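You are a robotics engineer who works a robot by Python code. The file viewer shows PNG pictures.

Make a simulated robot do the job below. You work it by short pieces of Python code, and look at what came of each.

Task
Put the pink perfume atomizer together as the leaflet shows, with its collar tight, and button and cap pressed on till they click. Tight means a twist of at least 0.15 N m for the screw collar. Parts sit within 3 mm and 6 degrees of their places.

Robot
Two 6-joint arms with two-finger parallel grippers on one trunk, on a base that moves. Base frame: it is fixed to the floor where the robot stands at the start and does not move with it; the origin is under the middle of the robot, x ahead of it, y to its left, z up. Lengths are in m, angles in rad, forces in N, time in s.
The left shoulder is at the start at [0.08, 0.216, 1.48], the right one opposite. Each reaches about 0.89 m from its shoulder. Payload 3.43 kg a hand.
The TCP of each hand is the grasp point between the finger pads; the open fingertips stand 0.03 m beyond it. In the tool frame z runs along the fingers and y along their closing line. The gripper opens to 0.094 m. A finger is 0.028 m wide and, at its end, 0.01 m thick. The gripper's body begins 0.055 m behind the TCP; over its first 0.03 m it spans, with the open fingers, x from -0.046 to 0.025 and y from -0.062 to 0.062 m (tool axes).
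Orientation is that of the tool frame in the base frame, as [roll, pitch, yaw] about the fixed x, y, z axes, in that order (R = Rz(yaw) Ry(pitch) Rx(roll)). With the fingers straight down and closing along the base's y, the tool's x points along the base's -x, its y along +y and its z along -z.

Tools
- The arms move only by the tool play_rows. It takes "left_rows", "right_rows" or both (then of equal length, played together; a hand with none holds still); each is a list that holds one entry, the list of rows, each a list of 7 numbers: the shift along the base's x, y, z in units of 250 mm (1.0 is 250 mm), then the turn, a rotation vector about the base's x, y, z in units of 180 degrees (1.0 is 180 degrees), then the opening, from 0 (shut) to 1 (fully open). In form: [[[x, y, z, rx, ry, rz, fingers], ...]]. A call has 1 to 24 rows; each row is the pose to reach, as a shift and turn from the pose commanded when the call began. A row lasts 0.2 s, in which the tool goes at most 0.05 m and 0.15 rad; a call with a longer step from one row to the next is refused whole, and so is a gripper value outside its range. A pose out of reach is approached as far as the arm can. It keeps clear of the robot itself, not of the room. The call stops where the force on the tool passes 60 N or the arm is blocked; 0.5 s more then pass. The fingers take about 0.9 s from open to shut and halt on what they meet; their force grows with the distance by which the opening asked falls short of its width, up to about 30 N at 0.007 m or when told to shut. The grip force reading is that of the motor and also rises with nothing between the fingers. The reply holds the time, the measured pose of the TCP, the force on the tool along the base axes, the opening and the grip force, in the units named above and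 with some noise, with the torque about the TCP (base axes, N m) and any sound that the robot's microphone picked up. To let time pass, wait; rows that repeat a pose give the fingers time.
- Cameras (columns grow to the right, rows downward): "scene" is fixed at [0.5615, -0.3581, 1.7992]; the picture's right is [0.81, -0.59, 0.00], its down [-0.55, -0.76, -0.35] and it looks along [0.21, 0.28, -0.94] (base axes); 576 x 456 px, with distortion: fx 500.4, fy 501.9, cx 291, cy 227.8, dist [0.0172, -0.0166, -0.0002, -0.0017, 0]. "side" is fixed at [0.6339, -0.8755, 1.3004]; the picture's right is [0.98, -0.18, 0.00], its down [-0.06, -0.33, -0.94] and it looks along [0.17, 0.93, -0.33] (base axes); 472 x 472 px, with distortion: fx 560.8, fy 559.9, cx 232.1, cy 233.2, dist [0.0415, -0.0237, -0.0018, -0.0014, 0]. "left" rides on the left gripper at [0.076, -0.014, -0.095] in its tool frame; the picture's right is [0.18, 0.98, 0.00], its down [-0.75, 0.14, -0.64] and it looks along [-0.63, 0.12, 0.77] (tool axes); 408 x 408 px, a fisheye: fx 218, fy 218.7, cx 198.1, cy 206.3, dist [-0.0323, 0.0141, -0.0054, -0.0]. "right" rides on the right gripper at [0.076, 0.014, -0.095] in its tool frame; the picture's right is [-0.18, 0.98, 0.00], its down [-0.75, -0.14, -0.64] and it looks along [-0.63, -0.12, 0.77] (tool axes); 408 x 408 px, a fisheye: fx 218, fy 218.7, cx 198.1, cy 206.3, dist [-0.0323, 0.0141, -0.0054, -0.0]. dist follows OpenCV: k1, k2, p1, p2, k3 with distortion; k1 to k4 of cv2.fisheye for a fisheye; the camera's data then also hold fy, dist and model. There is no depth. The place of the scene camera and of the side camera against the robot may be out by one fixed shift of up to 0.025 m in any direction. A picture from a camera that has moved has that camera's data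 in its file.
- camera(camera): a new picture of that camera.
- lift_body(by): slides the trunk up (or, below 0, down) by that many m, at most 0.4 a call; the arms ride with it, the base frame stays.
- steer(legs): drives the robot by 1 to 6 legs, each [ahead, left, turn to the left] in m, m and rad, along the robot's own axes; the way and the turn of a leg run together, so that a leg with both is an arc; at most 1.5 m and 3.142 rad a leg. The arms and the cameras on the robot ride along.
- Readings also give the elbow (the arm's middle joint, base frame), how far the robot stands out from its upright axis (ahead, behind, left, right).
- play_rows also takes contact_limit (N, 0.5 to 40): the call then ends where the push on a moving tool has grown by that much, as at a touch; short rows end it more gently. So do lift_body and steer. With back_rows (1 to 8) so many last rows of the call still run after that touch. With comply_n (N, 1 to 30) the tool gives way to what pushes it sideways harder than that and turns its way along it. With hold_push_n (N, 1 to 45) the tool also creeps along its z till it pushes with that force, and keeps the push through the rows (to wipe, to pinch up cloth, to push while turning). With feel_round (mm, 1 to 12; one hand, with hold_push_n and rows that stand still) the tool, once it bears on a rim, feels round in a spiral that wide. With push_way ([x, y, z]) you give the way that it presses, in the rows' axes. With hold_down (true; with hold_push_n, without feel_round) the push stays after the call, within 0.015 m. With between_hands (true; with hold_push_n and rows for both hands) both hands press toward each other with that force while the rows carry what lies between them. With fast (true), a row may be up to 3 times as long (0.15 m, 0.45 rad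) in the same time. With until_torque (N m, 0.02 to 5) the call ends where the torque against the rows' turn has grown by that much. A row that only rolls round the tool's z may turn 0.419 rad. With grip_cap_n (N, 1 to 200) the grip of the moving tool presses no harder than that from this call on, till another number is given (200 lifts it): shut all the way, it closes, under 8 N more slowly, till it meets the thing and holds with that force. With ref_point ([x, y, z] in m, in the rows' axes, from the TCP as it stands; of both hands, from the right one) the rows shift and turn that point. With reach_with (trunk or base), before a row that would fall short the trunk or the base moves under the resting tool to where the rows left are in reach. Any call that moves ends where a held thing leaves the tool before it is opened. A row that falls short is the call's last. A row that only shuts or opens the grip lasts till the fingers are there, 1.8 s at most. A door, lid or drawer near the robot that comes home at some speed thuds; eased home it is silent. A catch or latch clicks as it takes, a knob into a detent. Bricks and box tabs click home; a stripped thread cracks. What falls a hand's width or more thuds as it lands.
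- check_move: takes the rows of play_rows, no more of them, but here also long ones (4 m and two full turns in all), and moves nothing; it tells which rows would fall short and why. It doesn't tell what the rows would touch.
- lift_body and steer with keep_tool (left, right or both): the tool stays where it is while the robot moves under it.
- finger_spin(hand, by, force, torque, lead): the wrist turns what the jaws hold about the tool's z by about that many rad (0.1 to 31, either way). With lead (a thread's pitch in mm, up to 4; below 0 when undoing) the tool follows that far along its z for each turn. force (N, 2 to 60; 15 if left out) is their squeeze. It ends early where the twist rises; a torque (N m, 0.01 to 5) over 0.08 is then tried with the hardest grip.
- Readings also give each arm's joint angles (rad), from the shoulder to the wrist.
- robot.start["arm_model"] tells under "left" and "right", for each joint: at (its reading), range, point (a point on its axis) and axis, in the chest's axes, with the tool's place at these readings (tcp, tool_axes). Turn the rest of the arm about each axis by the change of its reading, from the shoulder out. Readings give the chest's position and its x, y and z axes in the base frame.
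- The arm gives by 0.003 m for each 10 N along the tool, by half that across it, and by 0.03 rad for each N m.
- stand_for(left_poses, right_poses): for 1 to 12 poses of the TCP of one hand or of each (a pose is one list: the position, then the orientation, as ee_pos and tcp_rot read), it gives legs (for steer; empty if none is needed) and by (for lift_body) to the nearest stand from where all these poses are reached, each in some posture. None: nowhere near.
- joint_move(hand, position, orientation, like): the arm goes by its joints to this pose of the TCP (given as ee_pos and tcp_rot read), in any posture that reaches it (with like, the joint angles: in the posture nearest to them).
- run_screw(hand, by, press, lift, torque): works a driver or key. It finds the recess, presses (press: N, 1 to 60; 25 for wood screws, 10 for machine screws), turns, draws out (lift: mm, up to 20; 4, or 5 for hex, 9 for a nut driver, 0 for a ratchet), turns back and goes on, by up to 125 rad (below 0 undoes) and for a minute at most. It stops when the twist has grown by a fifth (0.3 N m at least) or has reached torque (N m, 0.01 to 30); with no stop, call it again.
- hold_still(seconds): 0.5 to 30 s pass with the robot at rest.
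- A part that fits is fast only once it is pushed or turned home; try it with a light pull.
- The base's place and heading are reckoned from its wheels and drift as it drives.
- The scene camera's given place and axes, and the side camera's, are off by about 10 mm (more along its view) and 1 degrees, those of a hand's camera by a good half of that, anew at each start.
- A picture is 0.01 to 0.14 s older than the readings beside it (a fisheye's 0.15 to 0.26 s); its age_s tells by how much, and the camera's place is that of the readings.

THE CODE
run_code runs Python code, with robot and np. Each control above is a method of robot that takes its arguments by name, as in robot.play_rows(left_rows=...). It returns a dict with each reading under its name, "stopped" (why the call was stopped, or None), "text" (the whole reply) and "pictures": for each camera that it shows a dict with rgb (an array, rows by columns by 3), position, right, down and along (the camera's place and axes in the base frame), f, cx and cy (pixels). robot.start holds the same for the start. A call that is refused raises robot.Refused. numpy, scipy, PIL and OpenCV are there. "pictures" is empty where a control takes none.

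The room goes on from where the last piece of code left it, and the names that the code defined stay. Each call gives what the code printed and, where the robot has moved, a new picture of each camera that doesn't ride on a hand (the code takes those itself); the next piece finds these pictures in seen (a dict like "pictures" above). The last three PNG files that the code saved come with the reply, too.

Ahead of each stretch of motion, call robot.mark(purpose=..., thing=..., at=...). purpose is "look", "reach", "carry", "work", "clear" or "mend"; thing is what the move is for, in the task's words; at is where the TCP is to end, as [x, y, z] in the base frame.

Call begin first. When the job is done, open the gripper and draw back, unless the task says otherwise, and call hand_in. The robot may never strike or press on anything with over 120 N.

Request:
begin()

```text
The code runs in /workdir/runs/start0.
t: 0.0
left_ee_pos: [0.6286, 0.121, 1.1063]
left_tcp_rot: [-3.141, 0.0, 3.141]
left_force: [-0.5, -0.6, -0.3]
left_torque: [0.04, 0.0, 0.02]
left_grip_width: 0.0939
left_grip_force: 0.0
left_joint angles: [-0.169, 0.66, 0.0, 1.333, 0.0, -1.993, 0.168]
left_elbow: [0.3297, 0.1754, 1.2156]
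right_ee_pos: [0.466, -0.2393, 0.9995]
right_tcp_rot: [-3.141, -0.001, 3.14]
right_force: [0.0, 0.5, -0.1]
right_torque: [0.0, -0.02, 0.0]
right_grip_width: 0.0938
right_grip_force: 0.0
right_joint angles: [0.061, 0.113, 0.0, 1.831, 0.0, -1.944, -0.061]
right_elbow: [0.1601, -0.2186, 1.1241]
trunk travel left (down, up): [-0.811, 0.029]
robot x, y, heading: [0.0004, -0.0006, -0.001]
stands out: [0.674, 0.332, 0.304, 0.305]
chest position: [0.0001, -0.001, 1.4797]
chest axes: [[1.0, 0.0, -0.0003], [0.0, 1.0, 0.0], [0.0003, 0.0, 1.0]]
at 0 s; pictures: scene, side
```

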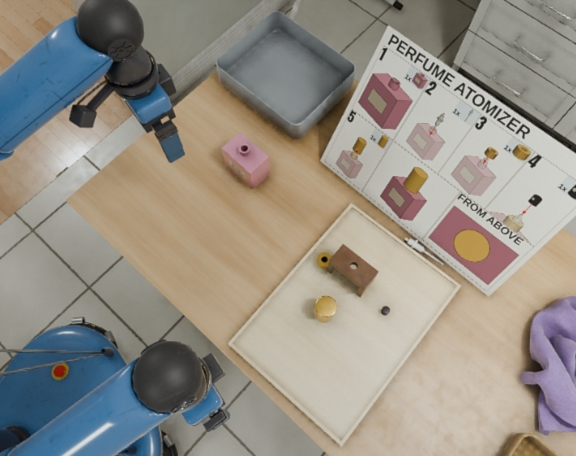

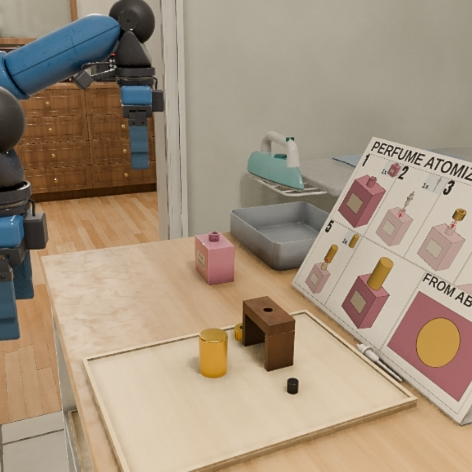

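```python
import cv2
from PIL import Image
print(robot.start.keys())
P=robot.start['pictures']
for k,v in P.items(): print(k,{a:b for a,b in v.items() if a!='rgb'})
def crop(img,x0,y0,x1,y1,s,name):
    c=img[y0:y1,x0:x1]
    c=cv2.resize(c,None,fx=s,fy=s,interpolation=cv2.INTER_CUBIC)
    Image.fromarray(c).save(name)
crop(P['scene']['rgb'],310,20,576,300,4,'a.png')
crop(P['scene']['rgb'],290,210,450,340,7,'b.png')
crop(P['side']['rgb'],170,210,420,420,4,'c.png')
print(robot.start['arm_model'])
```

```text
dict_keys(['stopped', 'text', 't', 'left_ee_pos', 'left_tcp_rot', 'left_force', 'left_torque', 'left_grip_width', 'left_grip_force', 'left_joint angles', 'left_elbow', 'right_ee_pos', 'right_tcp_rot', 'right_force', 'right_torque', 'right_grip_width', 'right_grip_force', 'right_joint angles', 'right_elbow', 'trunk travel left (down, up)', 'robot x, y, heading', 'stands out', 'chest position', 'chest axes', 'pictures', 'arm_model'])
scene {'position': array([ 0.5615, -0.3581,  1.7992]), 'right': array([ 0.8101, -0.5863,  0.    ]), 'down': array([-0.5492, -0.7588, -0.3503]), 'along': array([ 0.2054,  0.2838, -0.9366]), 'f': 500.4, 'cx': 291.0, 'cy': 227.8, 'fy': 501.9, 'dist': array([ 0.0172, -0.0166, -0.0002, -0.0017,  0.    ]), 'model': 'radial', 'age_s': 0.103}
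right {'position': array([ 0.3911, -0.2261,  1.0949]), 'right': array([ 1.858e-01,  9.826e-01, -2.000e-04]), 'down': array([ 0.7529, -0.1422,  0.6427]), 'along': array([ 0.6315, -0.1195, -0.7662]), 'f': 218.0, 'cx': 198.1, 'cy': 206.3, 'fy': 218.7, 'dist': array([-0.0323,  0.0141, -0.0054, -0.    ]), 'model': 'fisheye', 'age_s': 0.199}
left {'position': array([0.5513, 0.1071, 1.2004]), 'right': array([-1.812e-01,  9.834e-01,  2.000e-04]), 'down': array([0.754 , 0.1387, 0.6421]), 'along': array([ 0.6314,  0.1166, -0.7666]), 'f': 218.0, 'cx': 198.1, 'cy': 206.3, 'fy': 218.7, 'dist': array([-0.0323,  0.0141, -0.0054, -0.    ]), 'model': 'fisheye', 'age_s': 0.225}
side {'position': array([ 0.6339, -0.8755,  1.3004]), 'right': array([ 0.9838, -0.1795,  0.    ]), 'down': array([-0.0596, -0.3265, -0.9433]), 'along': array([ 0.1694,  0.928 , -0.3319]), 'f': 560.8, 'cx': 232.1, 'cy': 233.2, 'fy': 559.9, 'dist': array([ 0.0415, -0.0237, -0.0018, -0.0014,  0.    ]), 'model': 'radial', 'age_s': 0.068}
{'left': {'at': [-0.16965, 0.65904, 0.0, 1.33396, -0.0007, -1.99282, 0.16773], 'range': [[-1.8675, 1.8675], [-1.15192, 2.16421], [0.0, 0.0], [0.03491, 2.56563], [-2.86234, 2.86234], [-2.00713, 2.00713], [-3.00197, 3.00197]], 'point': [[0.0796, 0.2157, 0.1021], [0.0796, 0.2157, 0.0002], [0.1453, 0.2044, -0.0857], [0.3273, 0.1732, -0.2636], [0.4336, 0.155, -0.2557], [0.6277, 0.1217, -0.1671], [0.6278, 0.1218, -0.2371]], 'axis': [[-0.0003, 0.0, 1.0], [-0.1689, -0.9856, 0.0], [0.0, 0.0, 0.0], [-0.1689, -0.9856, 0.0], [-0.8989, 0.1541, -0.4101], [-0.1686, -0.9857, -0.0007], [-0.0007, -0.0006, 1.0]], 'slides': [False, False, False, False, False, False, False], 'tcp': [0.6278, 0.1219, -0.3721], 'tool_axes': [[-1.0, 0.0017, -0.0007], [0.0017, 1.0, 0.0006], [0.0007, 0.0006, -1.0]]}, 'right': {'at':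 [0.06126, 0.1131, 0.0, 1.83068, 0.0, -1.94395, -0.06126], 'range': [[-1.8675, 1.8675], [-1.15192, 2.16421], [0.0, 0.0], [0.03491, 2.56563], [-2.86234, 2.86234], [-2.00713, 2.00713], [-3.00197, 3.00197]], 'point': [[0.0796, -0.2156, 0.1021], [0.0796, -0.2156, 0.0002], [0.0919, -0.2163, -0.1078], [0.1573, -0.2204, -0.3557], [0.2652, -0.227, -0.3531], [0.4659, -0.2393, -0.2743], [0.4659, -0.2393, -0.3443]], 'axis': [[0.0003, 0.0, -1.0], [-0.0612, -0.9981, 0.0], [0.0, 0.0, 0.0], [-0.0612, -0.9981, 0.0], [0.9294, -0.057, 0.3647], [-0.0612, -0.9981, 0.0001], [0.0002, -0.0001, -1.0]], 'slides': [False, False, False, False, False, False, False], 'tcp': [0.4659, -0.2393, -0.4793], 'tool_axes': [[-1.0, 0.0, -0.0002], [0.0, 1.0, -0.0001], [0.0002, -0.0001, -1.0]]}}
at 0 s; pictures: a.png, b.png, c.png
```

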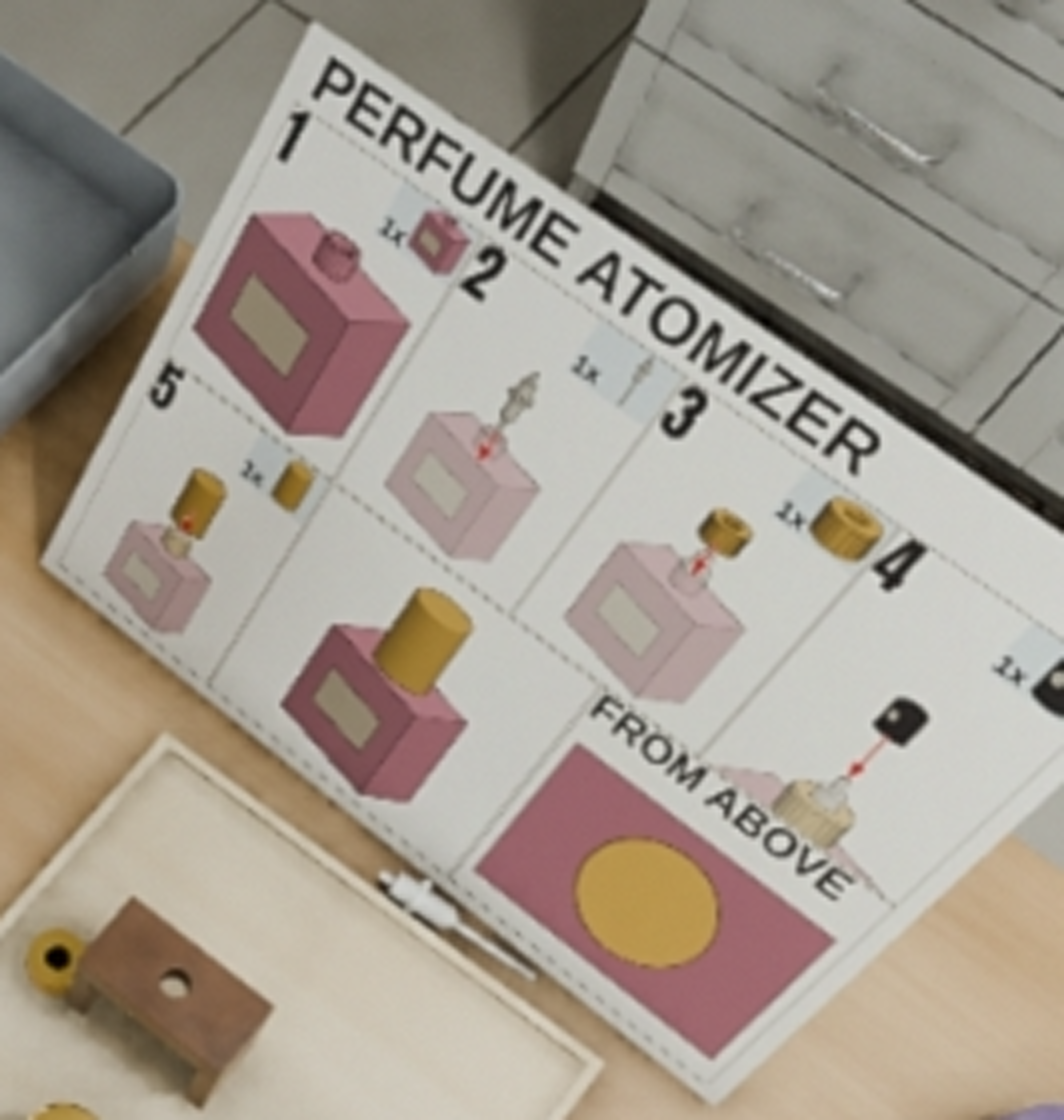

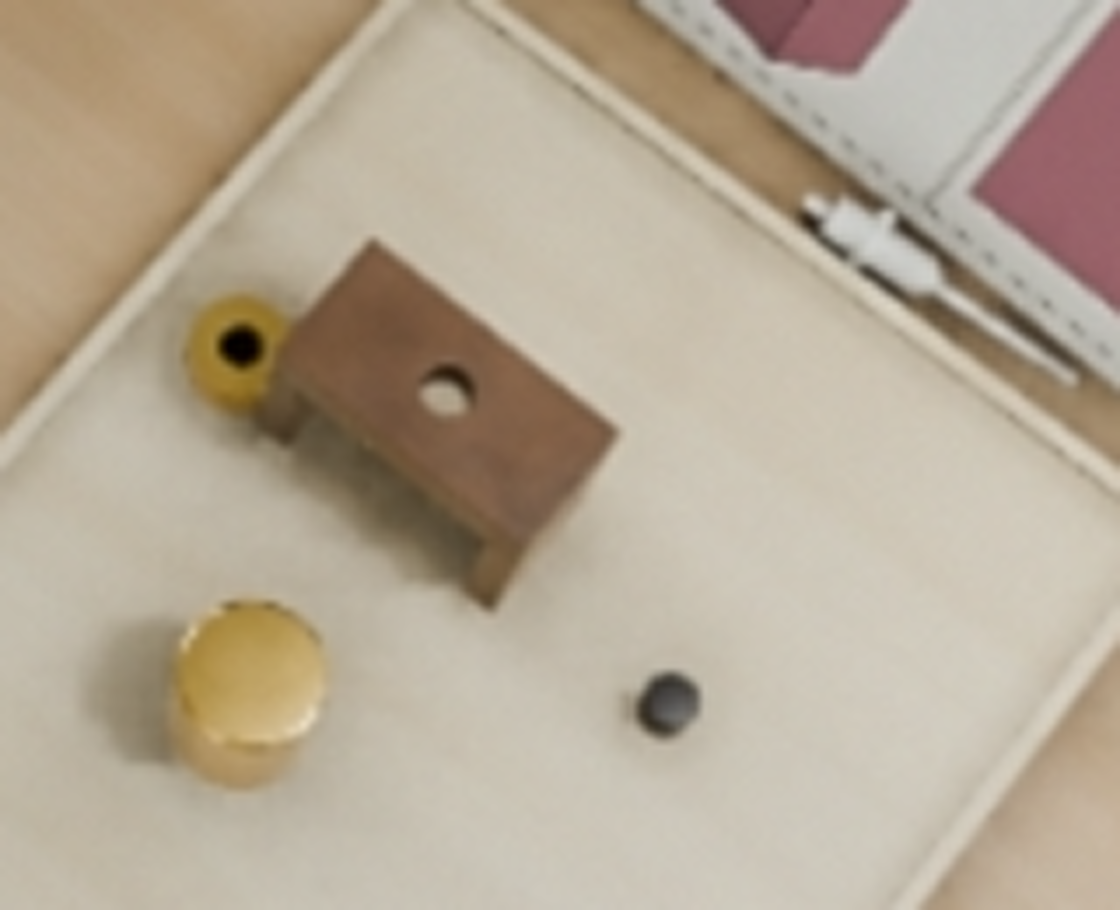

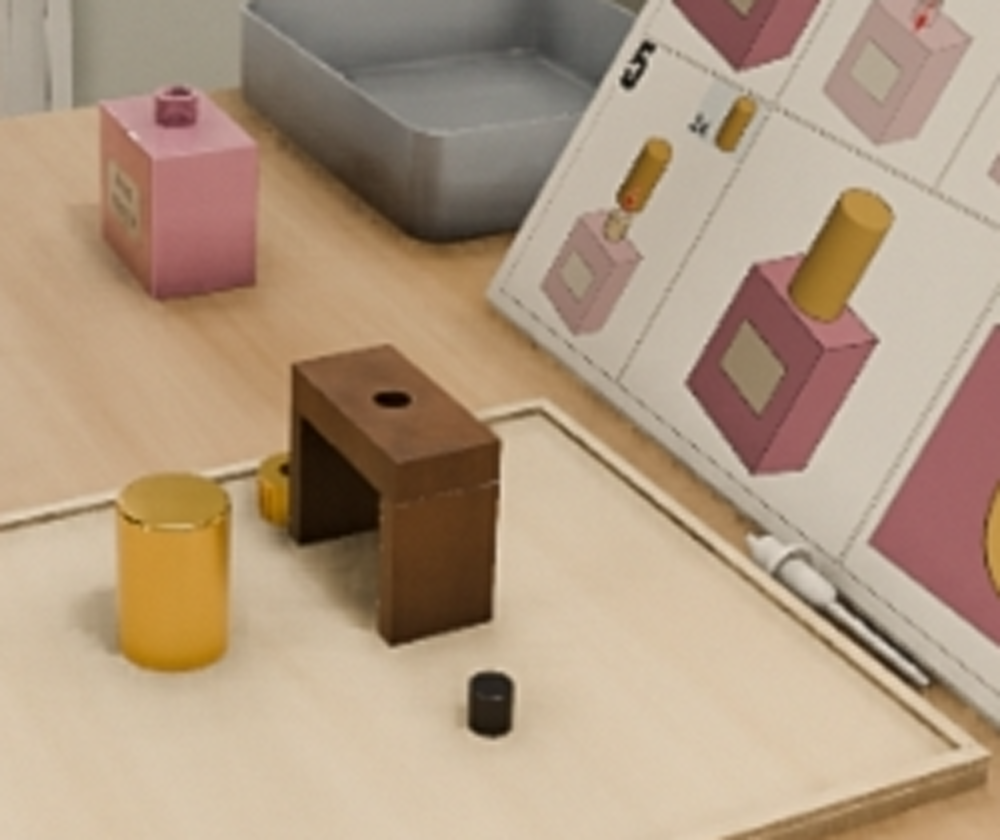

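```python
def ray(cam,u,v):
    K=np.array([[cam['f'],0,cam['cx']],[0,cam['fy'],cam['cy']],[0,0,1.]])
    p=np.array([[[u,v]]],float)
    if cam['model']=='fisheye':
        q=cv2.fisheye.undistortPoints(p,K,np.array(cam['dist'],float).reshape(4,1))[0,0]
    else:
        q=cv2.undistortPoints(p,K,np.array(cam['dist'],float))[0,0]
    d=q[0]*np.array(cam['right'])+q[1]*np.array(cam['down'])+np.array(cam['along'])
    return np.array(cam['position'],float),d/np.linalg.norm(d)
def proj(cam,X):
    X=np.atleast_2d(np.array(X,float))-cam['position']
    c=np.stack([X@cam['right'],X@cam['down'],X@cam['along']],1)
    K=np.array([[cam['f'],0,cam['cx']],[0,cam['fy'],cam['cy']],[0,0,1.]])
    if cam['model']=='fisheye':
        r=np.hypot(c[:,0],c[:,1]); th=np.arctan2(r,c[:,2]); k=cam['dist']
        td=th*(1+k[0]*th**2+k[1]*th**4+k[2]*th**6+k[3]*th**8)
        return np.stack([cam['f']*td*c[:,0]/r+cam['cx'],cam['fy']*td*c[:,1]/r+cam['cy']],1)
    return cv2.projectPoints(c.reshape(-1,1,3),np.zeros(3),np.zeros(3),K,np.array(cam['dist'],float))[0][:,0]
def tri(*obs):
    A=np.zeros((3,3));b=np.zeros(3);rs=[]
    for cam,u,v in obs:
        o,d=ray(cam,u,v);M=np.eye(3)-np.outer(d,d);A+=M;b+=M@o;rs.append((o,M))
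    X=np.linalg.solve(A,b)
    return X,[float(np.linalg.norm(M@(X-o))) for o,M in rs]
def onz(cam,u,v,z):
    o,d=ray(cam,u,v);return o+d*(z-o[2])/d[2]
np.set_printoptions(precision=4,suppress=True)
S=P['scene'];D=P['side']
def sb(u,v): return (S,290+(u+.5)/7-.5,210+(v+.5)/7-.5)
def dc(u,v): return (D,170+(u+.5)/4-.5,210+(v+.5)/4-.5)
print('hole',tri(sb(446,391),dc(392,399)))
print('captop',tri(sb(252,672),dc(174,498)))
print('button top',tri(sb(669,700),dc(491,682)))
print('pump tip',tri(sb(1075,381),dc(926,682)))
print('pump stem',tri(sb(808,203),dc(750,541)))
print('neck',tri((S,244.5,148.5),dc(175,92)))
print('stand corners',tri(sb(373,240),dc(388,344)),tri(sb(620,432),dc(500,440)),tri(sb(527,540),dc(398,464)),tri(sb(281,347),dc(293,364)))
print('tray corners',tri((S,352,204.5),dc(541,400)),tri((S,460.5,286),dc(988,752)),tri((S,229.5,344),(D,82.5,359)))
Image.fromarray(np.hstack([cv2.resize(P[k]['rgb'],None,fx=2,fy=2,interpolation=cv2.INTER_CUBIC) for k in ('left','right')])).save('a.png')
crop(S['rgb'],200,115,300,205,10,'b.png')
crop(D['rgb'],335,320,435,420,10,'c.png')
```

```text
hole (array([ 0.7975, -0.2236,  0.9557]), [0.003624004454643311, 0.003624004454643274])
captop (array([ 0.719 , -0.2493,  0.9407]), [0.0046832575727682735, 0.00468325757276837])
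button top (array([ 0.8071, -0.3136,  0.9045]), [0.0038561353841279336, 0.003856135384127926])
pump tip (array([ 0.9545, -0.3101,  0.8853]), [0.0013949287698102064, 0.0013949287698103246])
pump stem (array([ 0.9271, -0.2298,  0.8922]), [0.0021381440873467776, 0.002138144087346441])
neck (array([0.7703, 0.0767, 0.9626]), [0.002840357248340423, 0.0028403572483403296])
stand corners (array([ 0.8068, -0.1813,  0.9552]), [0.0031785818977023788, 0.003178581897702446]) (array([ 0.8254, -0.2573,  0.9556]), [0.0030206196000032767, 0.003020619600003274]) (array([ 0.7898, -0.2649,  0.9546]), [0.003122861278361043, 0.0031228612783611625]) (array([ 0.7709, -0.19  ,  0.9548]), [0.00333296939772454, 0.0033329693977245736])
tray corners (array([ 0.888 , -0.1143,  0.8924]), [0.0015837846687572355, 0.0015837846687570634]) (array([ 0.9477, -0.361 ,  0.8959]), [0.0015017563506635882, 0.001501756350663498]) (array([ 0.5488, -0.1966,  0.8915]), [0.006026974802792274, 0.006026974802792297])
at 0 s; pictures: a.png, b.png, c.png
```

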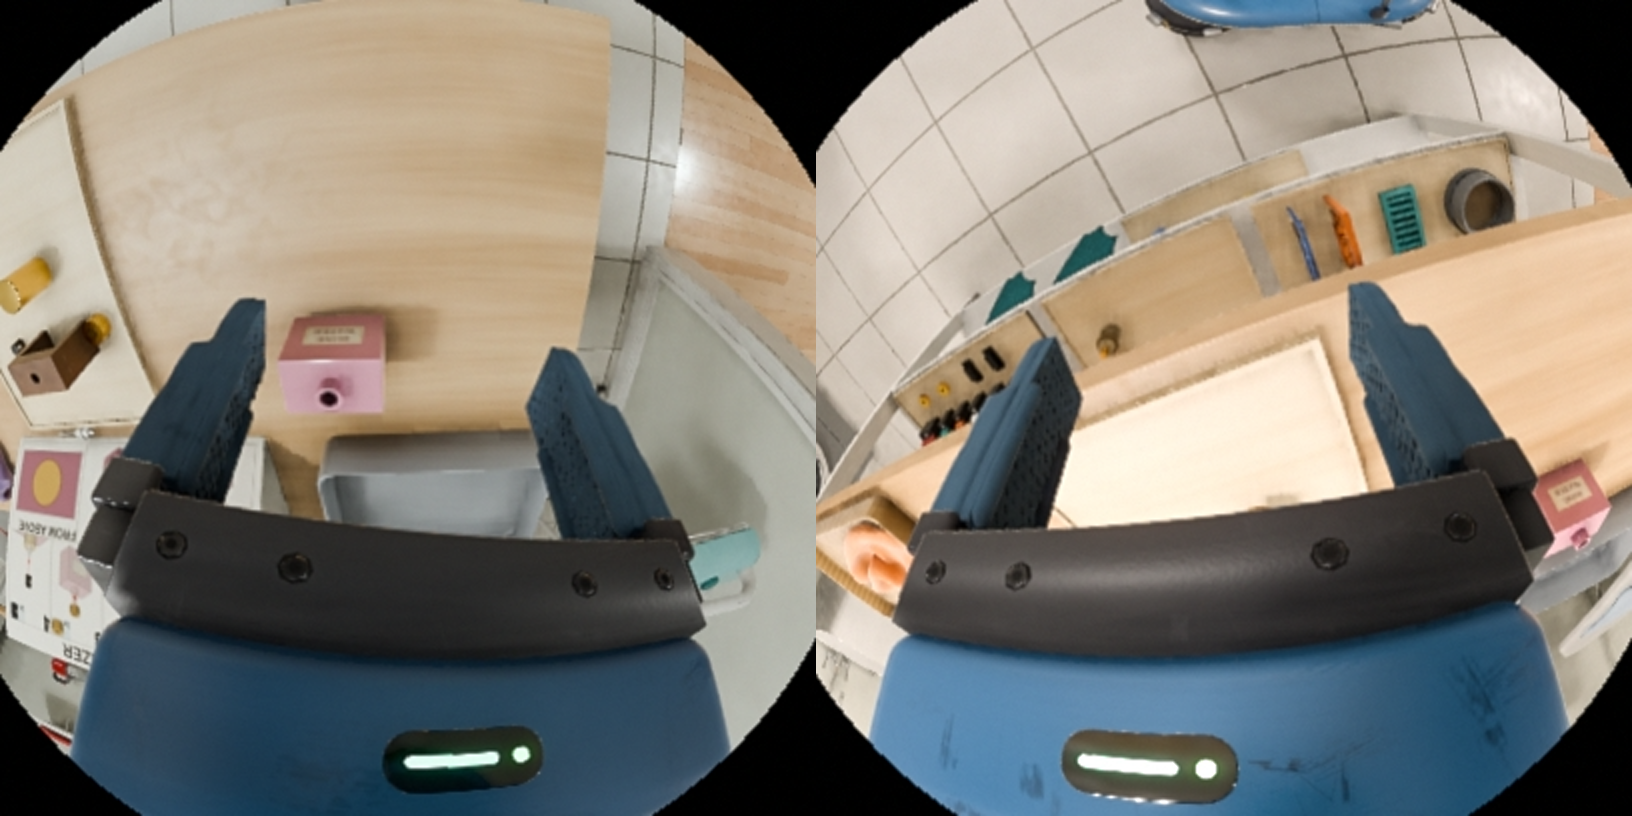

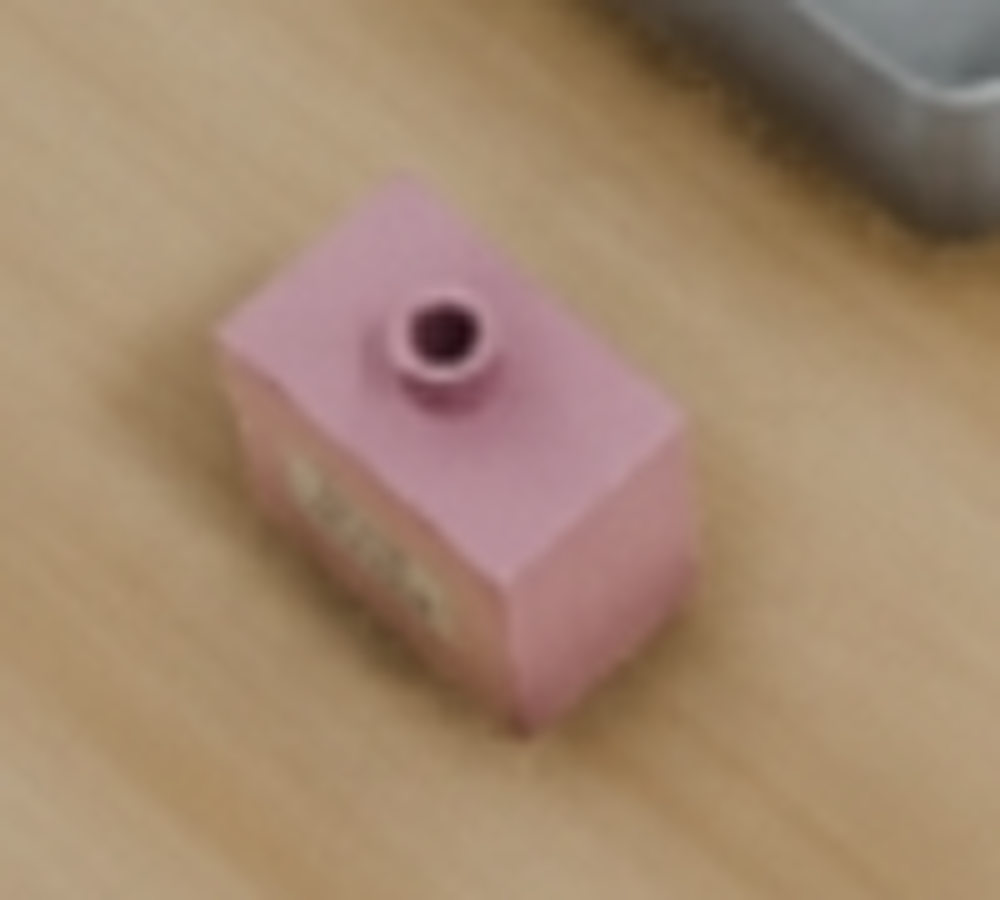

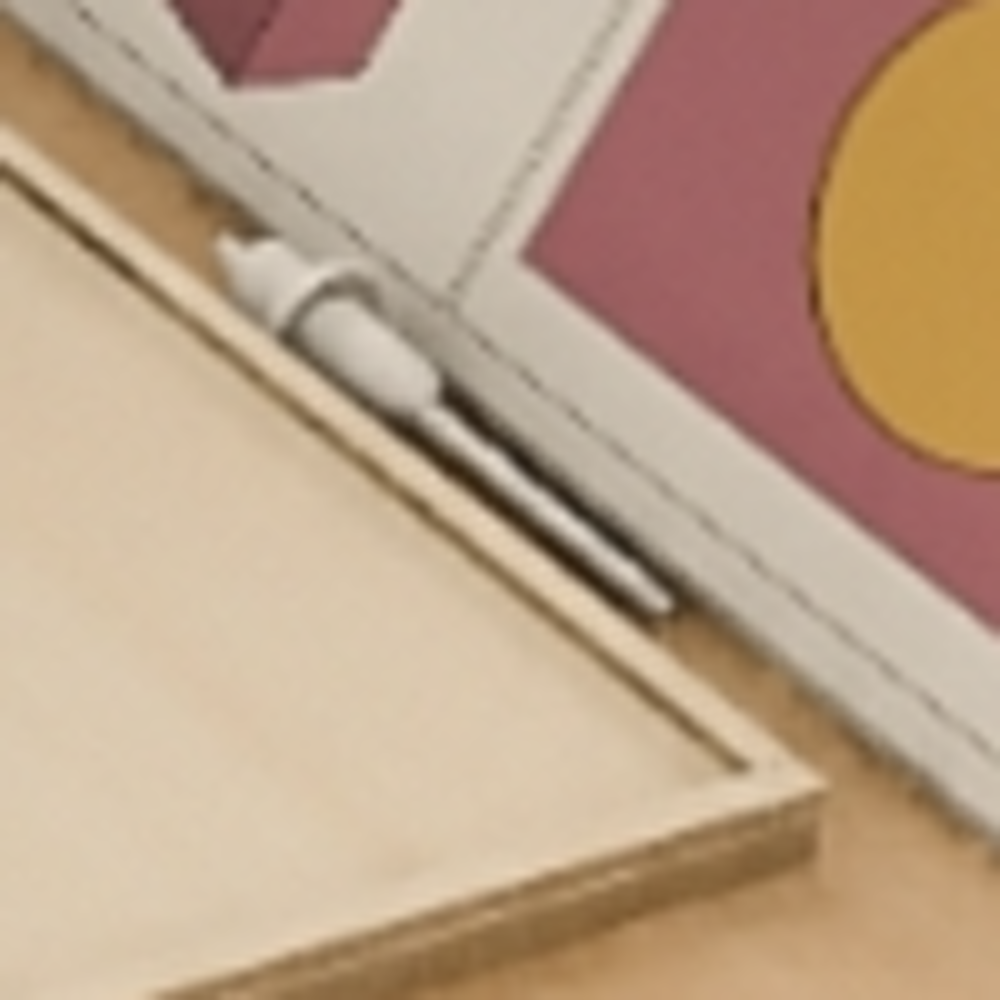

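```python
import time
def shot(name,n=4):
    ims=[]
    for i in range(n):
        r=robot.camera(camera=name); c=r['pictures'][name]; ims.append(c['rgb'].astype(np.float32))
    c=dict(c); c['rgb']=np.clip(np.mean(ims,0)+.5,0,255).astype(np.uint8); c['read']={k:v for k,v in r.items() if k!='pictures'}
    return c
t0=time.time()
S=shot('scene',6);D=shot('side',6);L0=shot('left',4);R0=shot('right',2)
print(time.time()-t0, S['read'])
def crop(img,x0,y0,x1,y1,s,name=None,grid=10,gamma=1.0):
    c=img[y0:y1,x0:x1]
    if gamma!=1: c=(255*(c/255.)**gamma).astype(np.uint8)
    c=cv2.resize(c,None,fx=s,fy=s,interpolation=cv2.INTER_LANCZOS4).copy()
    if grid:
        for x in range((x0//grid+1)*grid,x1,grid):
            X=int((x-x0+.5)*s);cv2.line(c,(X,0),(X,8),(0,0,255),1);cv2.putText(c,str(x),(X-12,20),0,.4,(0,0,255),1)
            for y in range((y0//grid+1)*grid,y1,grid):
                cv2.circle(c,(X,int((y-y0+.5)*s)),1,(0,0,255),-1)
        for y in range((y0//grid+1)*grid,y1,grid):
            Y=int((y-y0+.5)*s);cv2.line(c,(0,Y),(8,Y),(0,0,255),1);cv2.putText(c,str(y),(10,Y+4),0,.4,(0,0,255),1)
    if name: Image.fromarray(c).save(name)
    return c
crop(S['rgb'],390,222,470,297,14,'a.png')
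crop(D['rgb'],345,330,425,415,13,'b.png')
crop(L0['rgb'],0,120,100,250,9,'c.png')
```

```text
10.244977951049805 {'stopped': None, 'text': 'taken', 'taken': ''}
at 0 s; pictures: a.png, b.png, c.png
```

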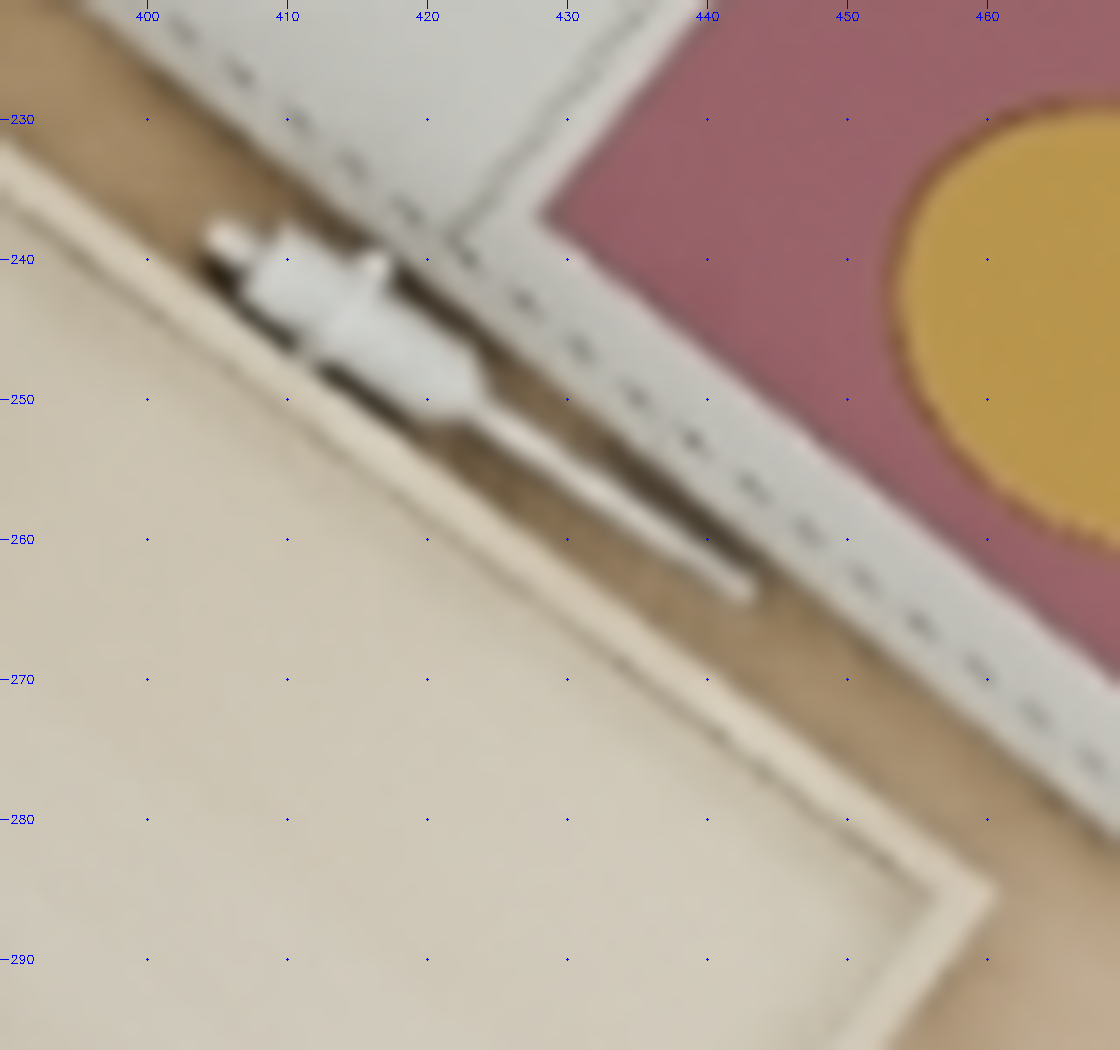

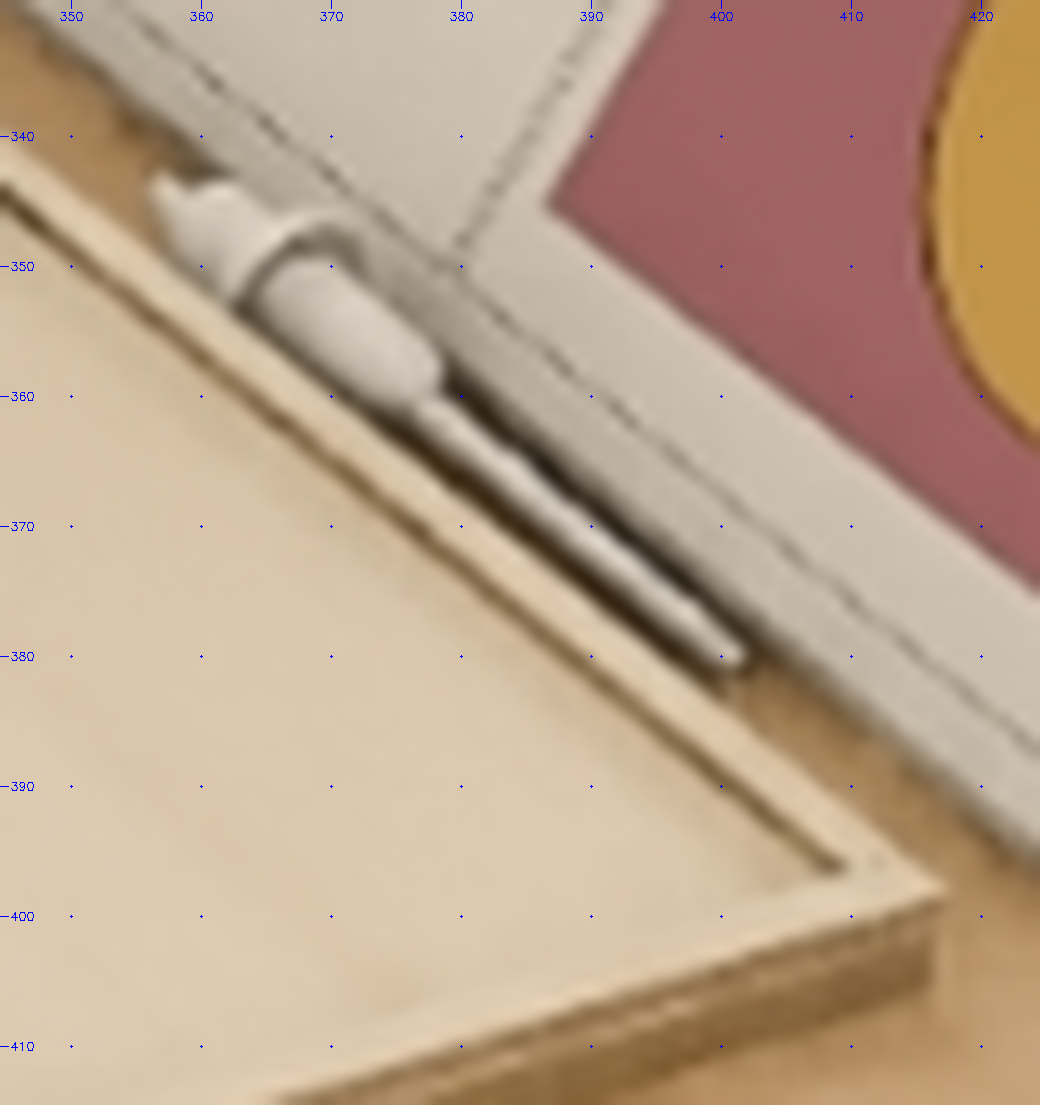

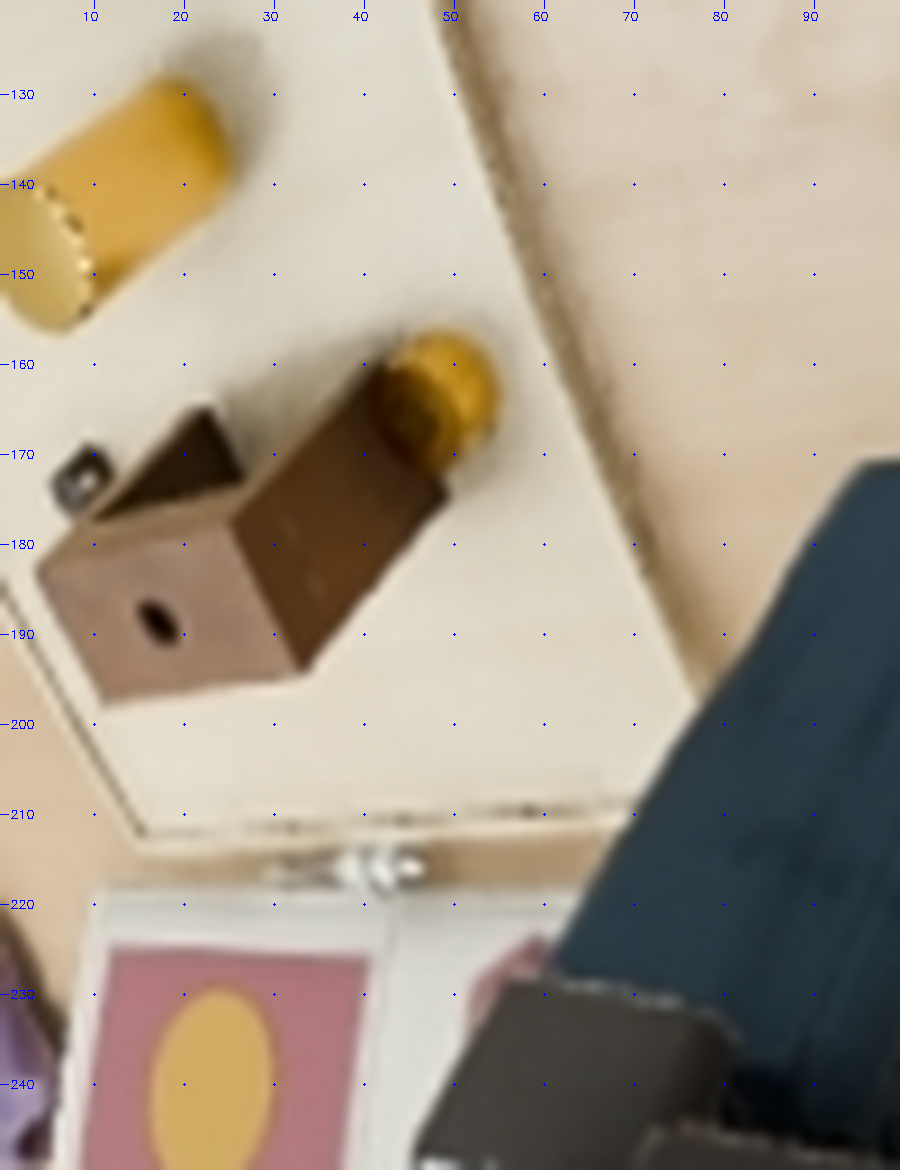

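```python
a=crop(L0['rgb'],130,145,205,215,10)
b=crop(D['rgb'],180,222,255,292,10)
c=crop(S['rgb'],210,125,285,195,10)
d=crop(R0['rgb'],333,215,408,285,10)
Image.fromarray(np.vstack([np.hstack([a,b]),np.hstack([c,d])])).save('a.png')
a=crop(S['rgb'],305,235,400,330,8)
b=crop(D['rgb'],192,290,287+15,385+15,8)[:760+120]
a=np.vstack([a,np.zeros((120,760,3),np.uint8)])
Image.fromarray(np.hstack([a,b])).save('b.png')
a=crop(S['rgb'],110,70,210,170,7)
b=crop(D['rgb'],90,75,190,175,7)
c=crop(S['rgb'],150,345,250,445,7)
d=crop(D['rgb'],0,245,100,345,7)
Image.fromarray(np.vstack([np.hstack([a,b]),np.hstack([c,d])])).save('c.png')
```

```text
at 0 s; pictures: a.png, b.png, c.png
```

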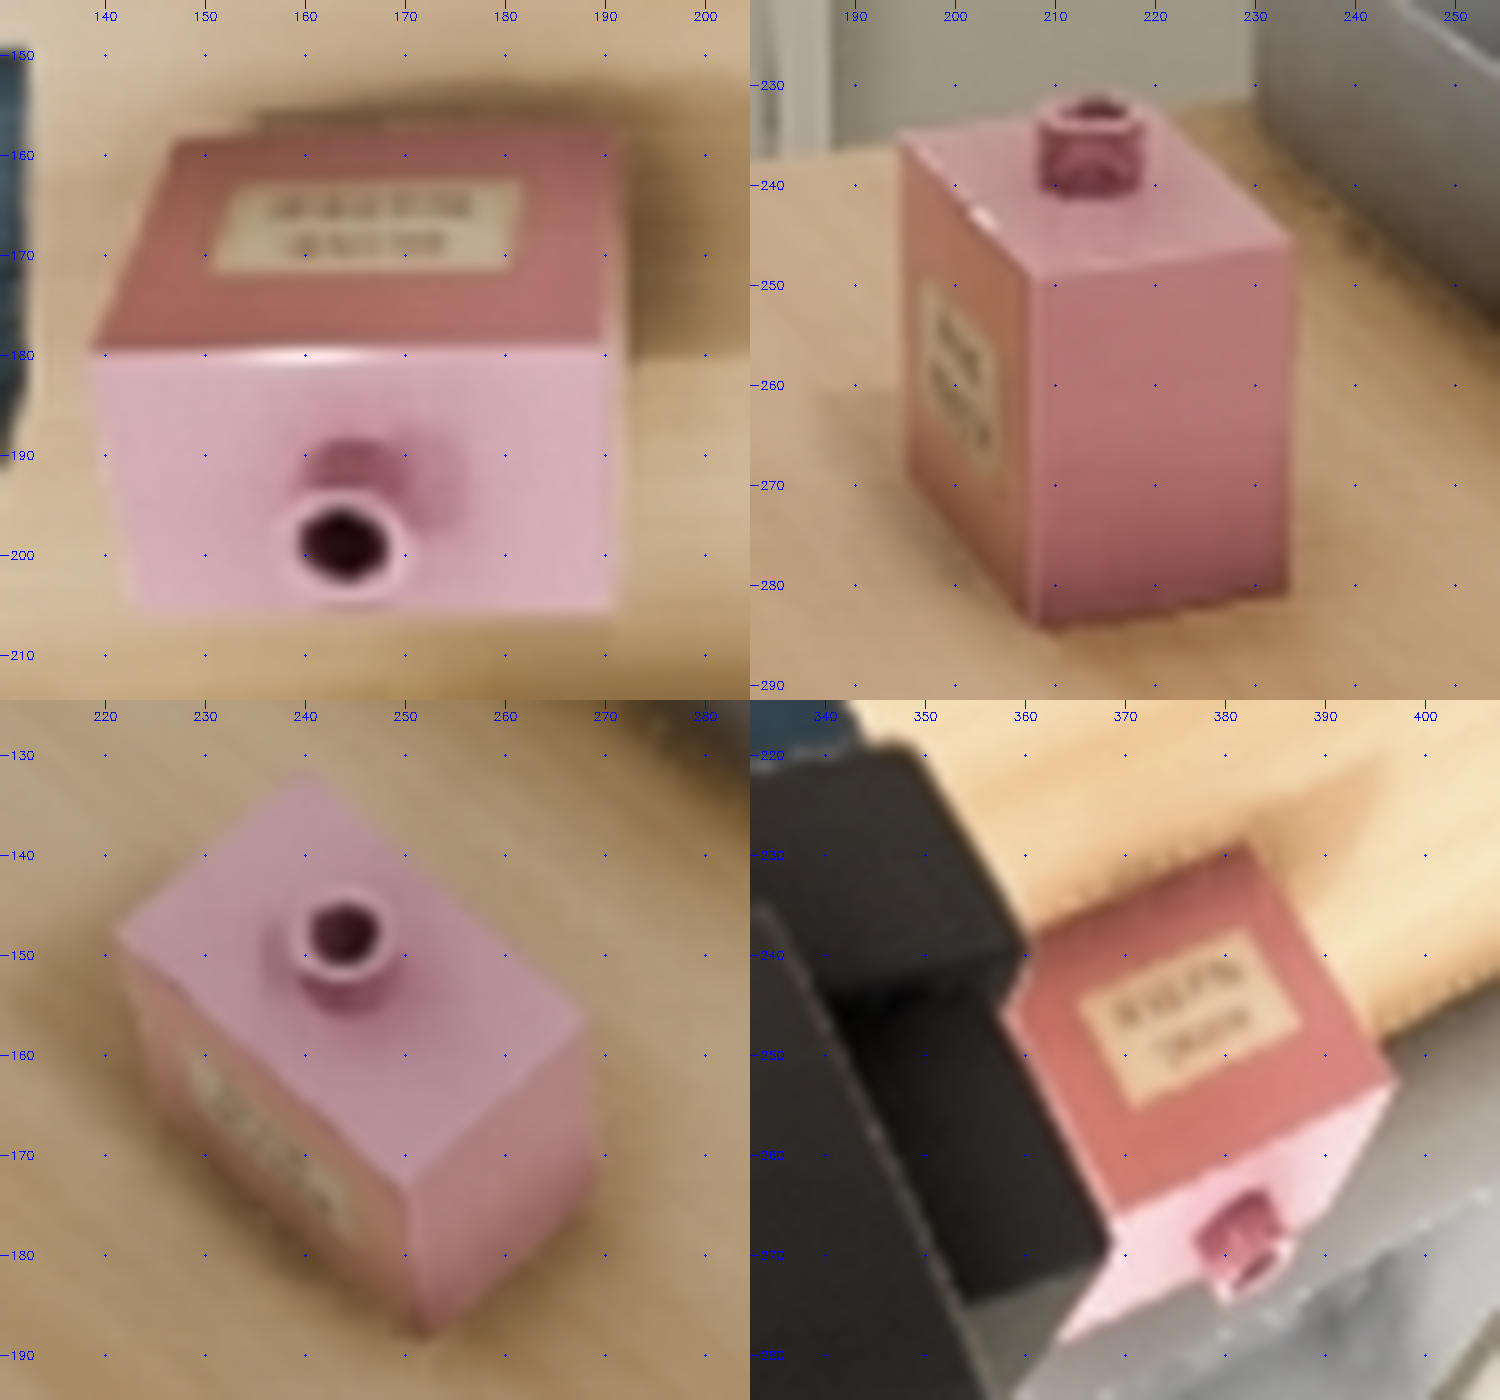

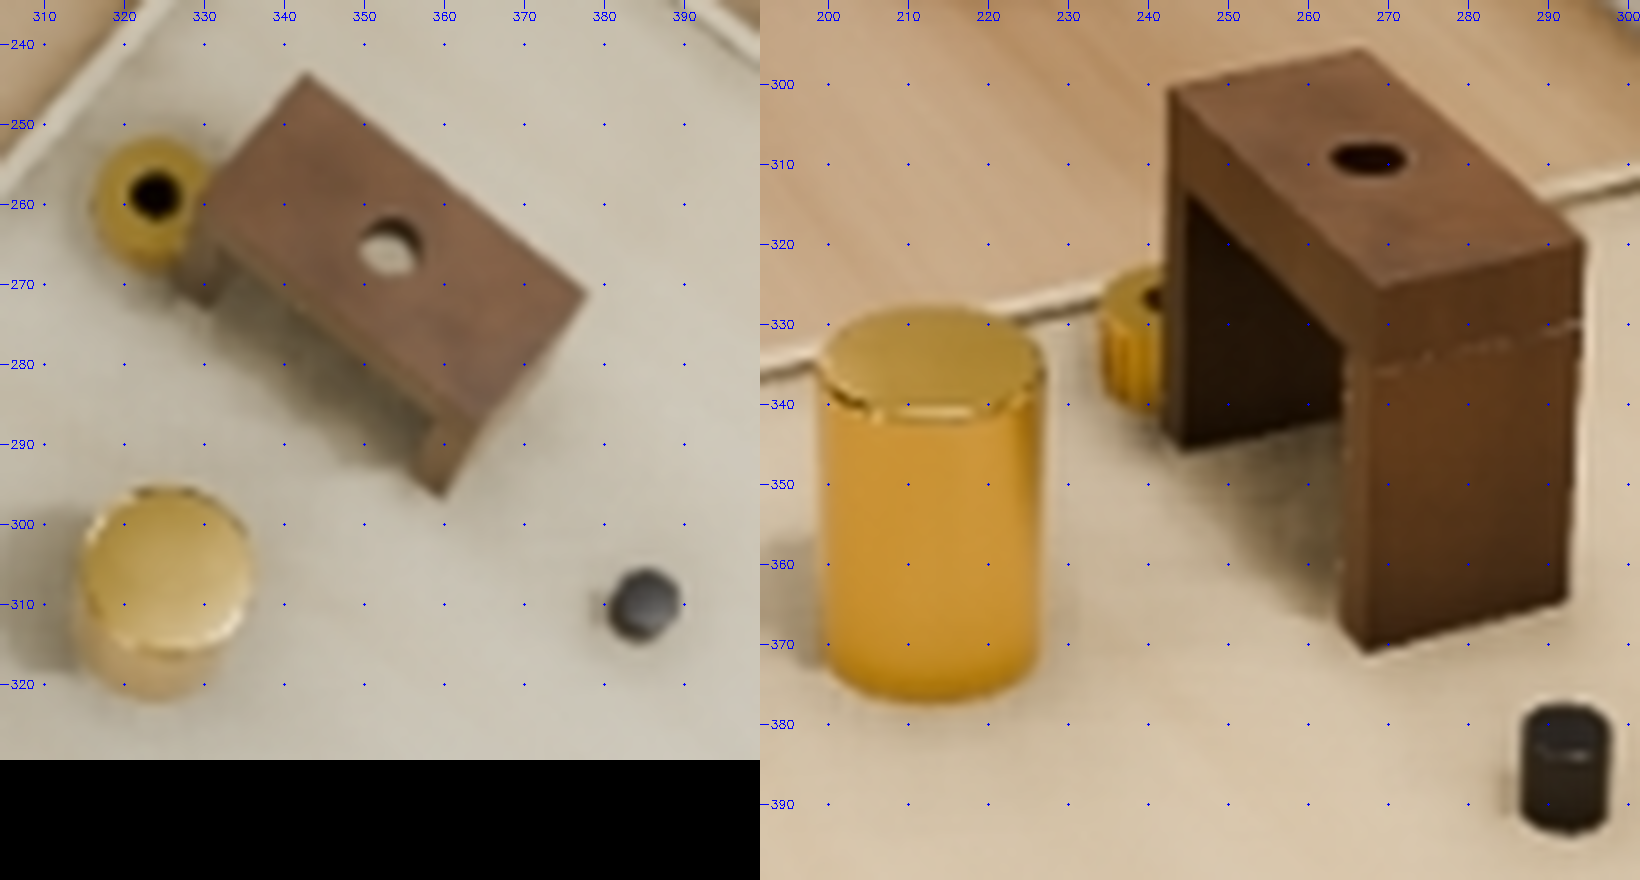

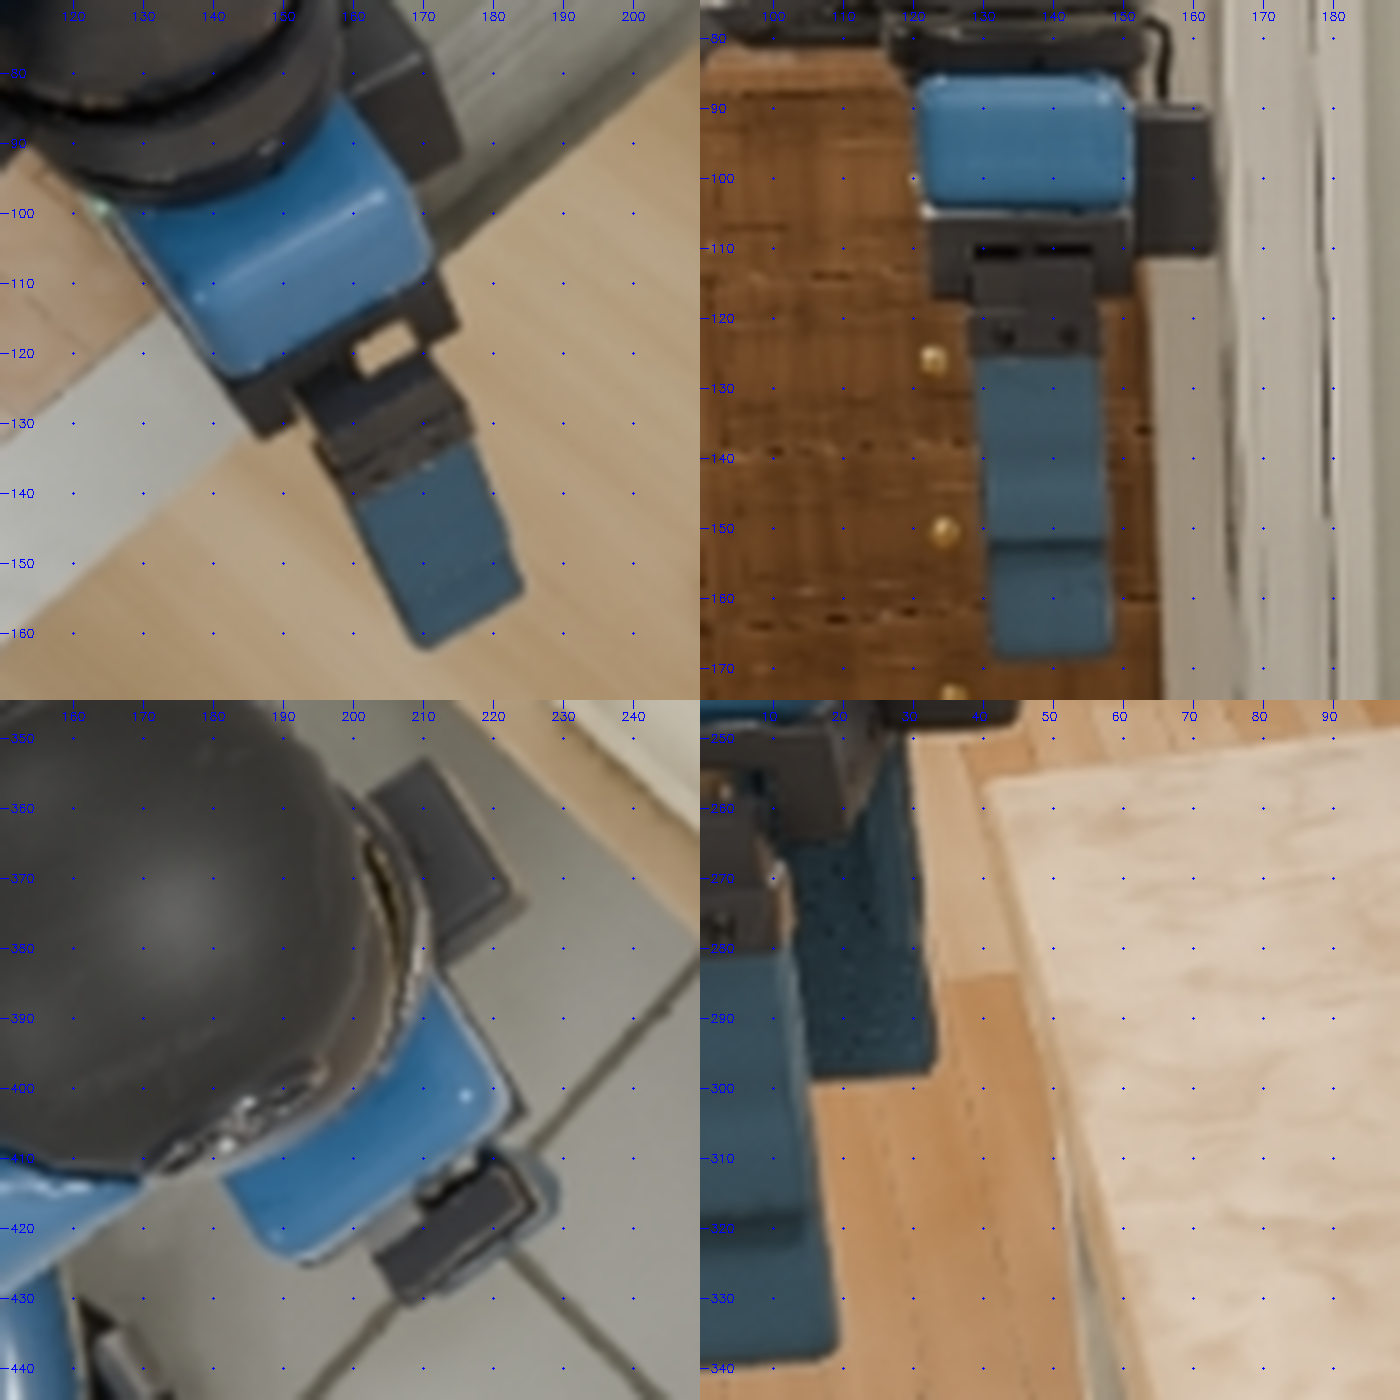

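```python
def patch(cam,u,v,r=15,s=10):
    im=cv2.copyMakeBorder(cam['rgb'],0,40,0,40,cv2.BORDER_CONSTANT)
    x0=max(0,int(u)-r);y0=max(0,int(v)-r)
    return crop(im,x0,y0,x0+2*r,y0+2*r,s)
def sheet(items,name,cols=5,**k):
    ps=[patch(*i,**k) for i in items]
    while len(ps)%cols: ps.append(np.zeros_like(ps[0]))
    Image.fromarray(np.vstack([np.hstack(ps[i:i+cols]) for i in range(0,len(ps),cols)])).save(name)
sheet([(S,68,202),(S,230,344),(S,352,204),(S,341,445),(S,320,161),
       (S,388,26),(S,489,295),(S,454,206),(S,488,284),(S,518,255),
       (D,82,359),(D,305,310),(D,292,285),(D,373,137),(D,421,290),
       (L0,305,10),(L0,33,48),(R0,250,169),(L0,128,152),(L0,279,177),
       (R0,115,172),(R0,273,145),(L0,86,272),(L0,148,284),(L0,292,291)],'a.png')
crop(R0['rgb'],30,120,380,320,4,'b.png',grid=20,gamma=.6)
crop(L0['rgb'],30,120,380,320,4,'c.png',grid=20,gamma=.6)
```

```text
at 0 s; pictures: a.png, b.png, c.png
```

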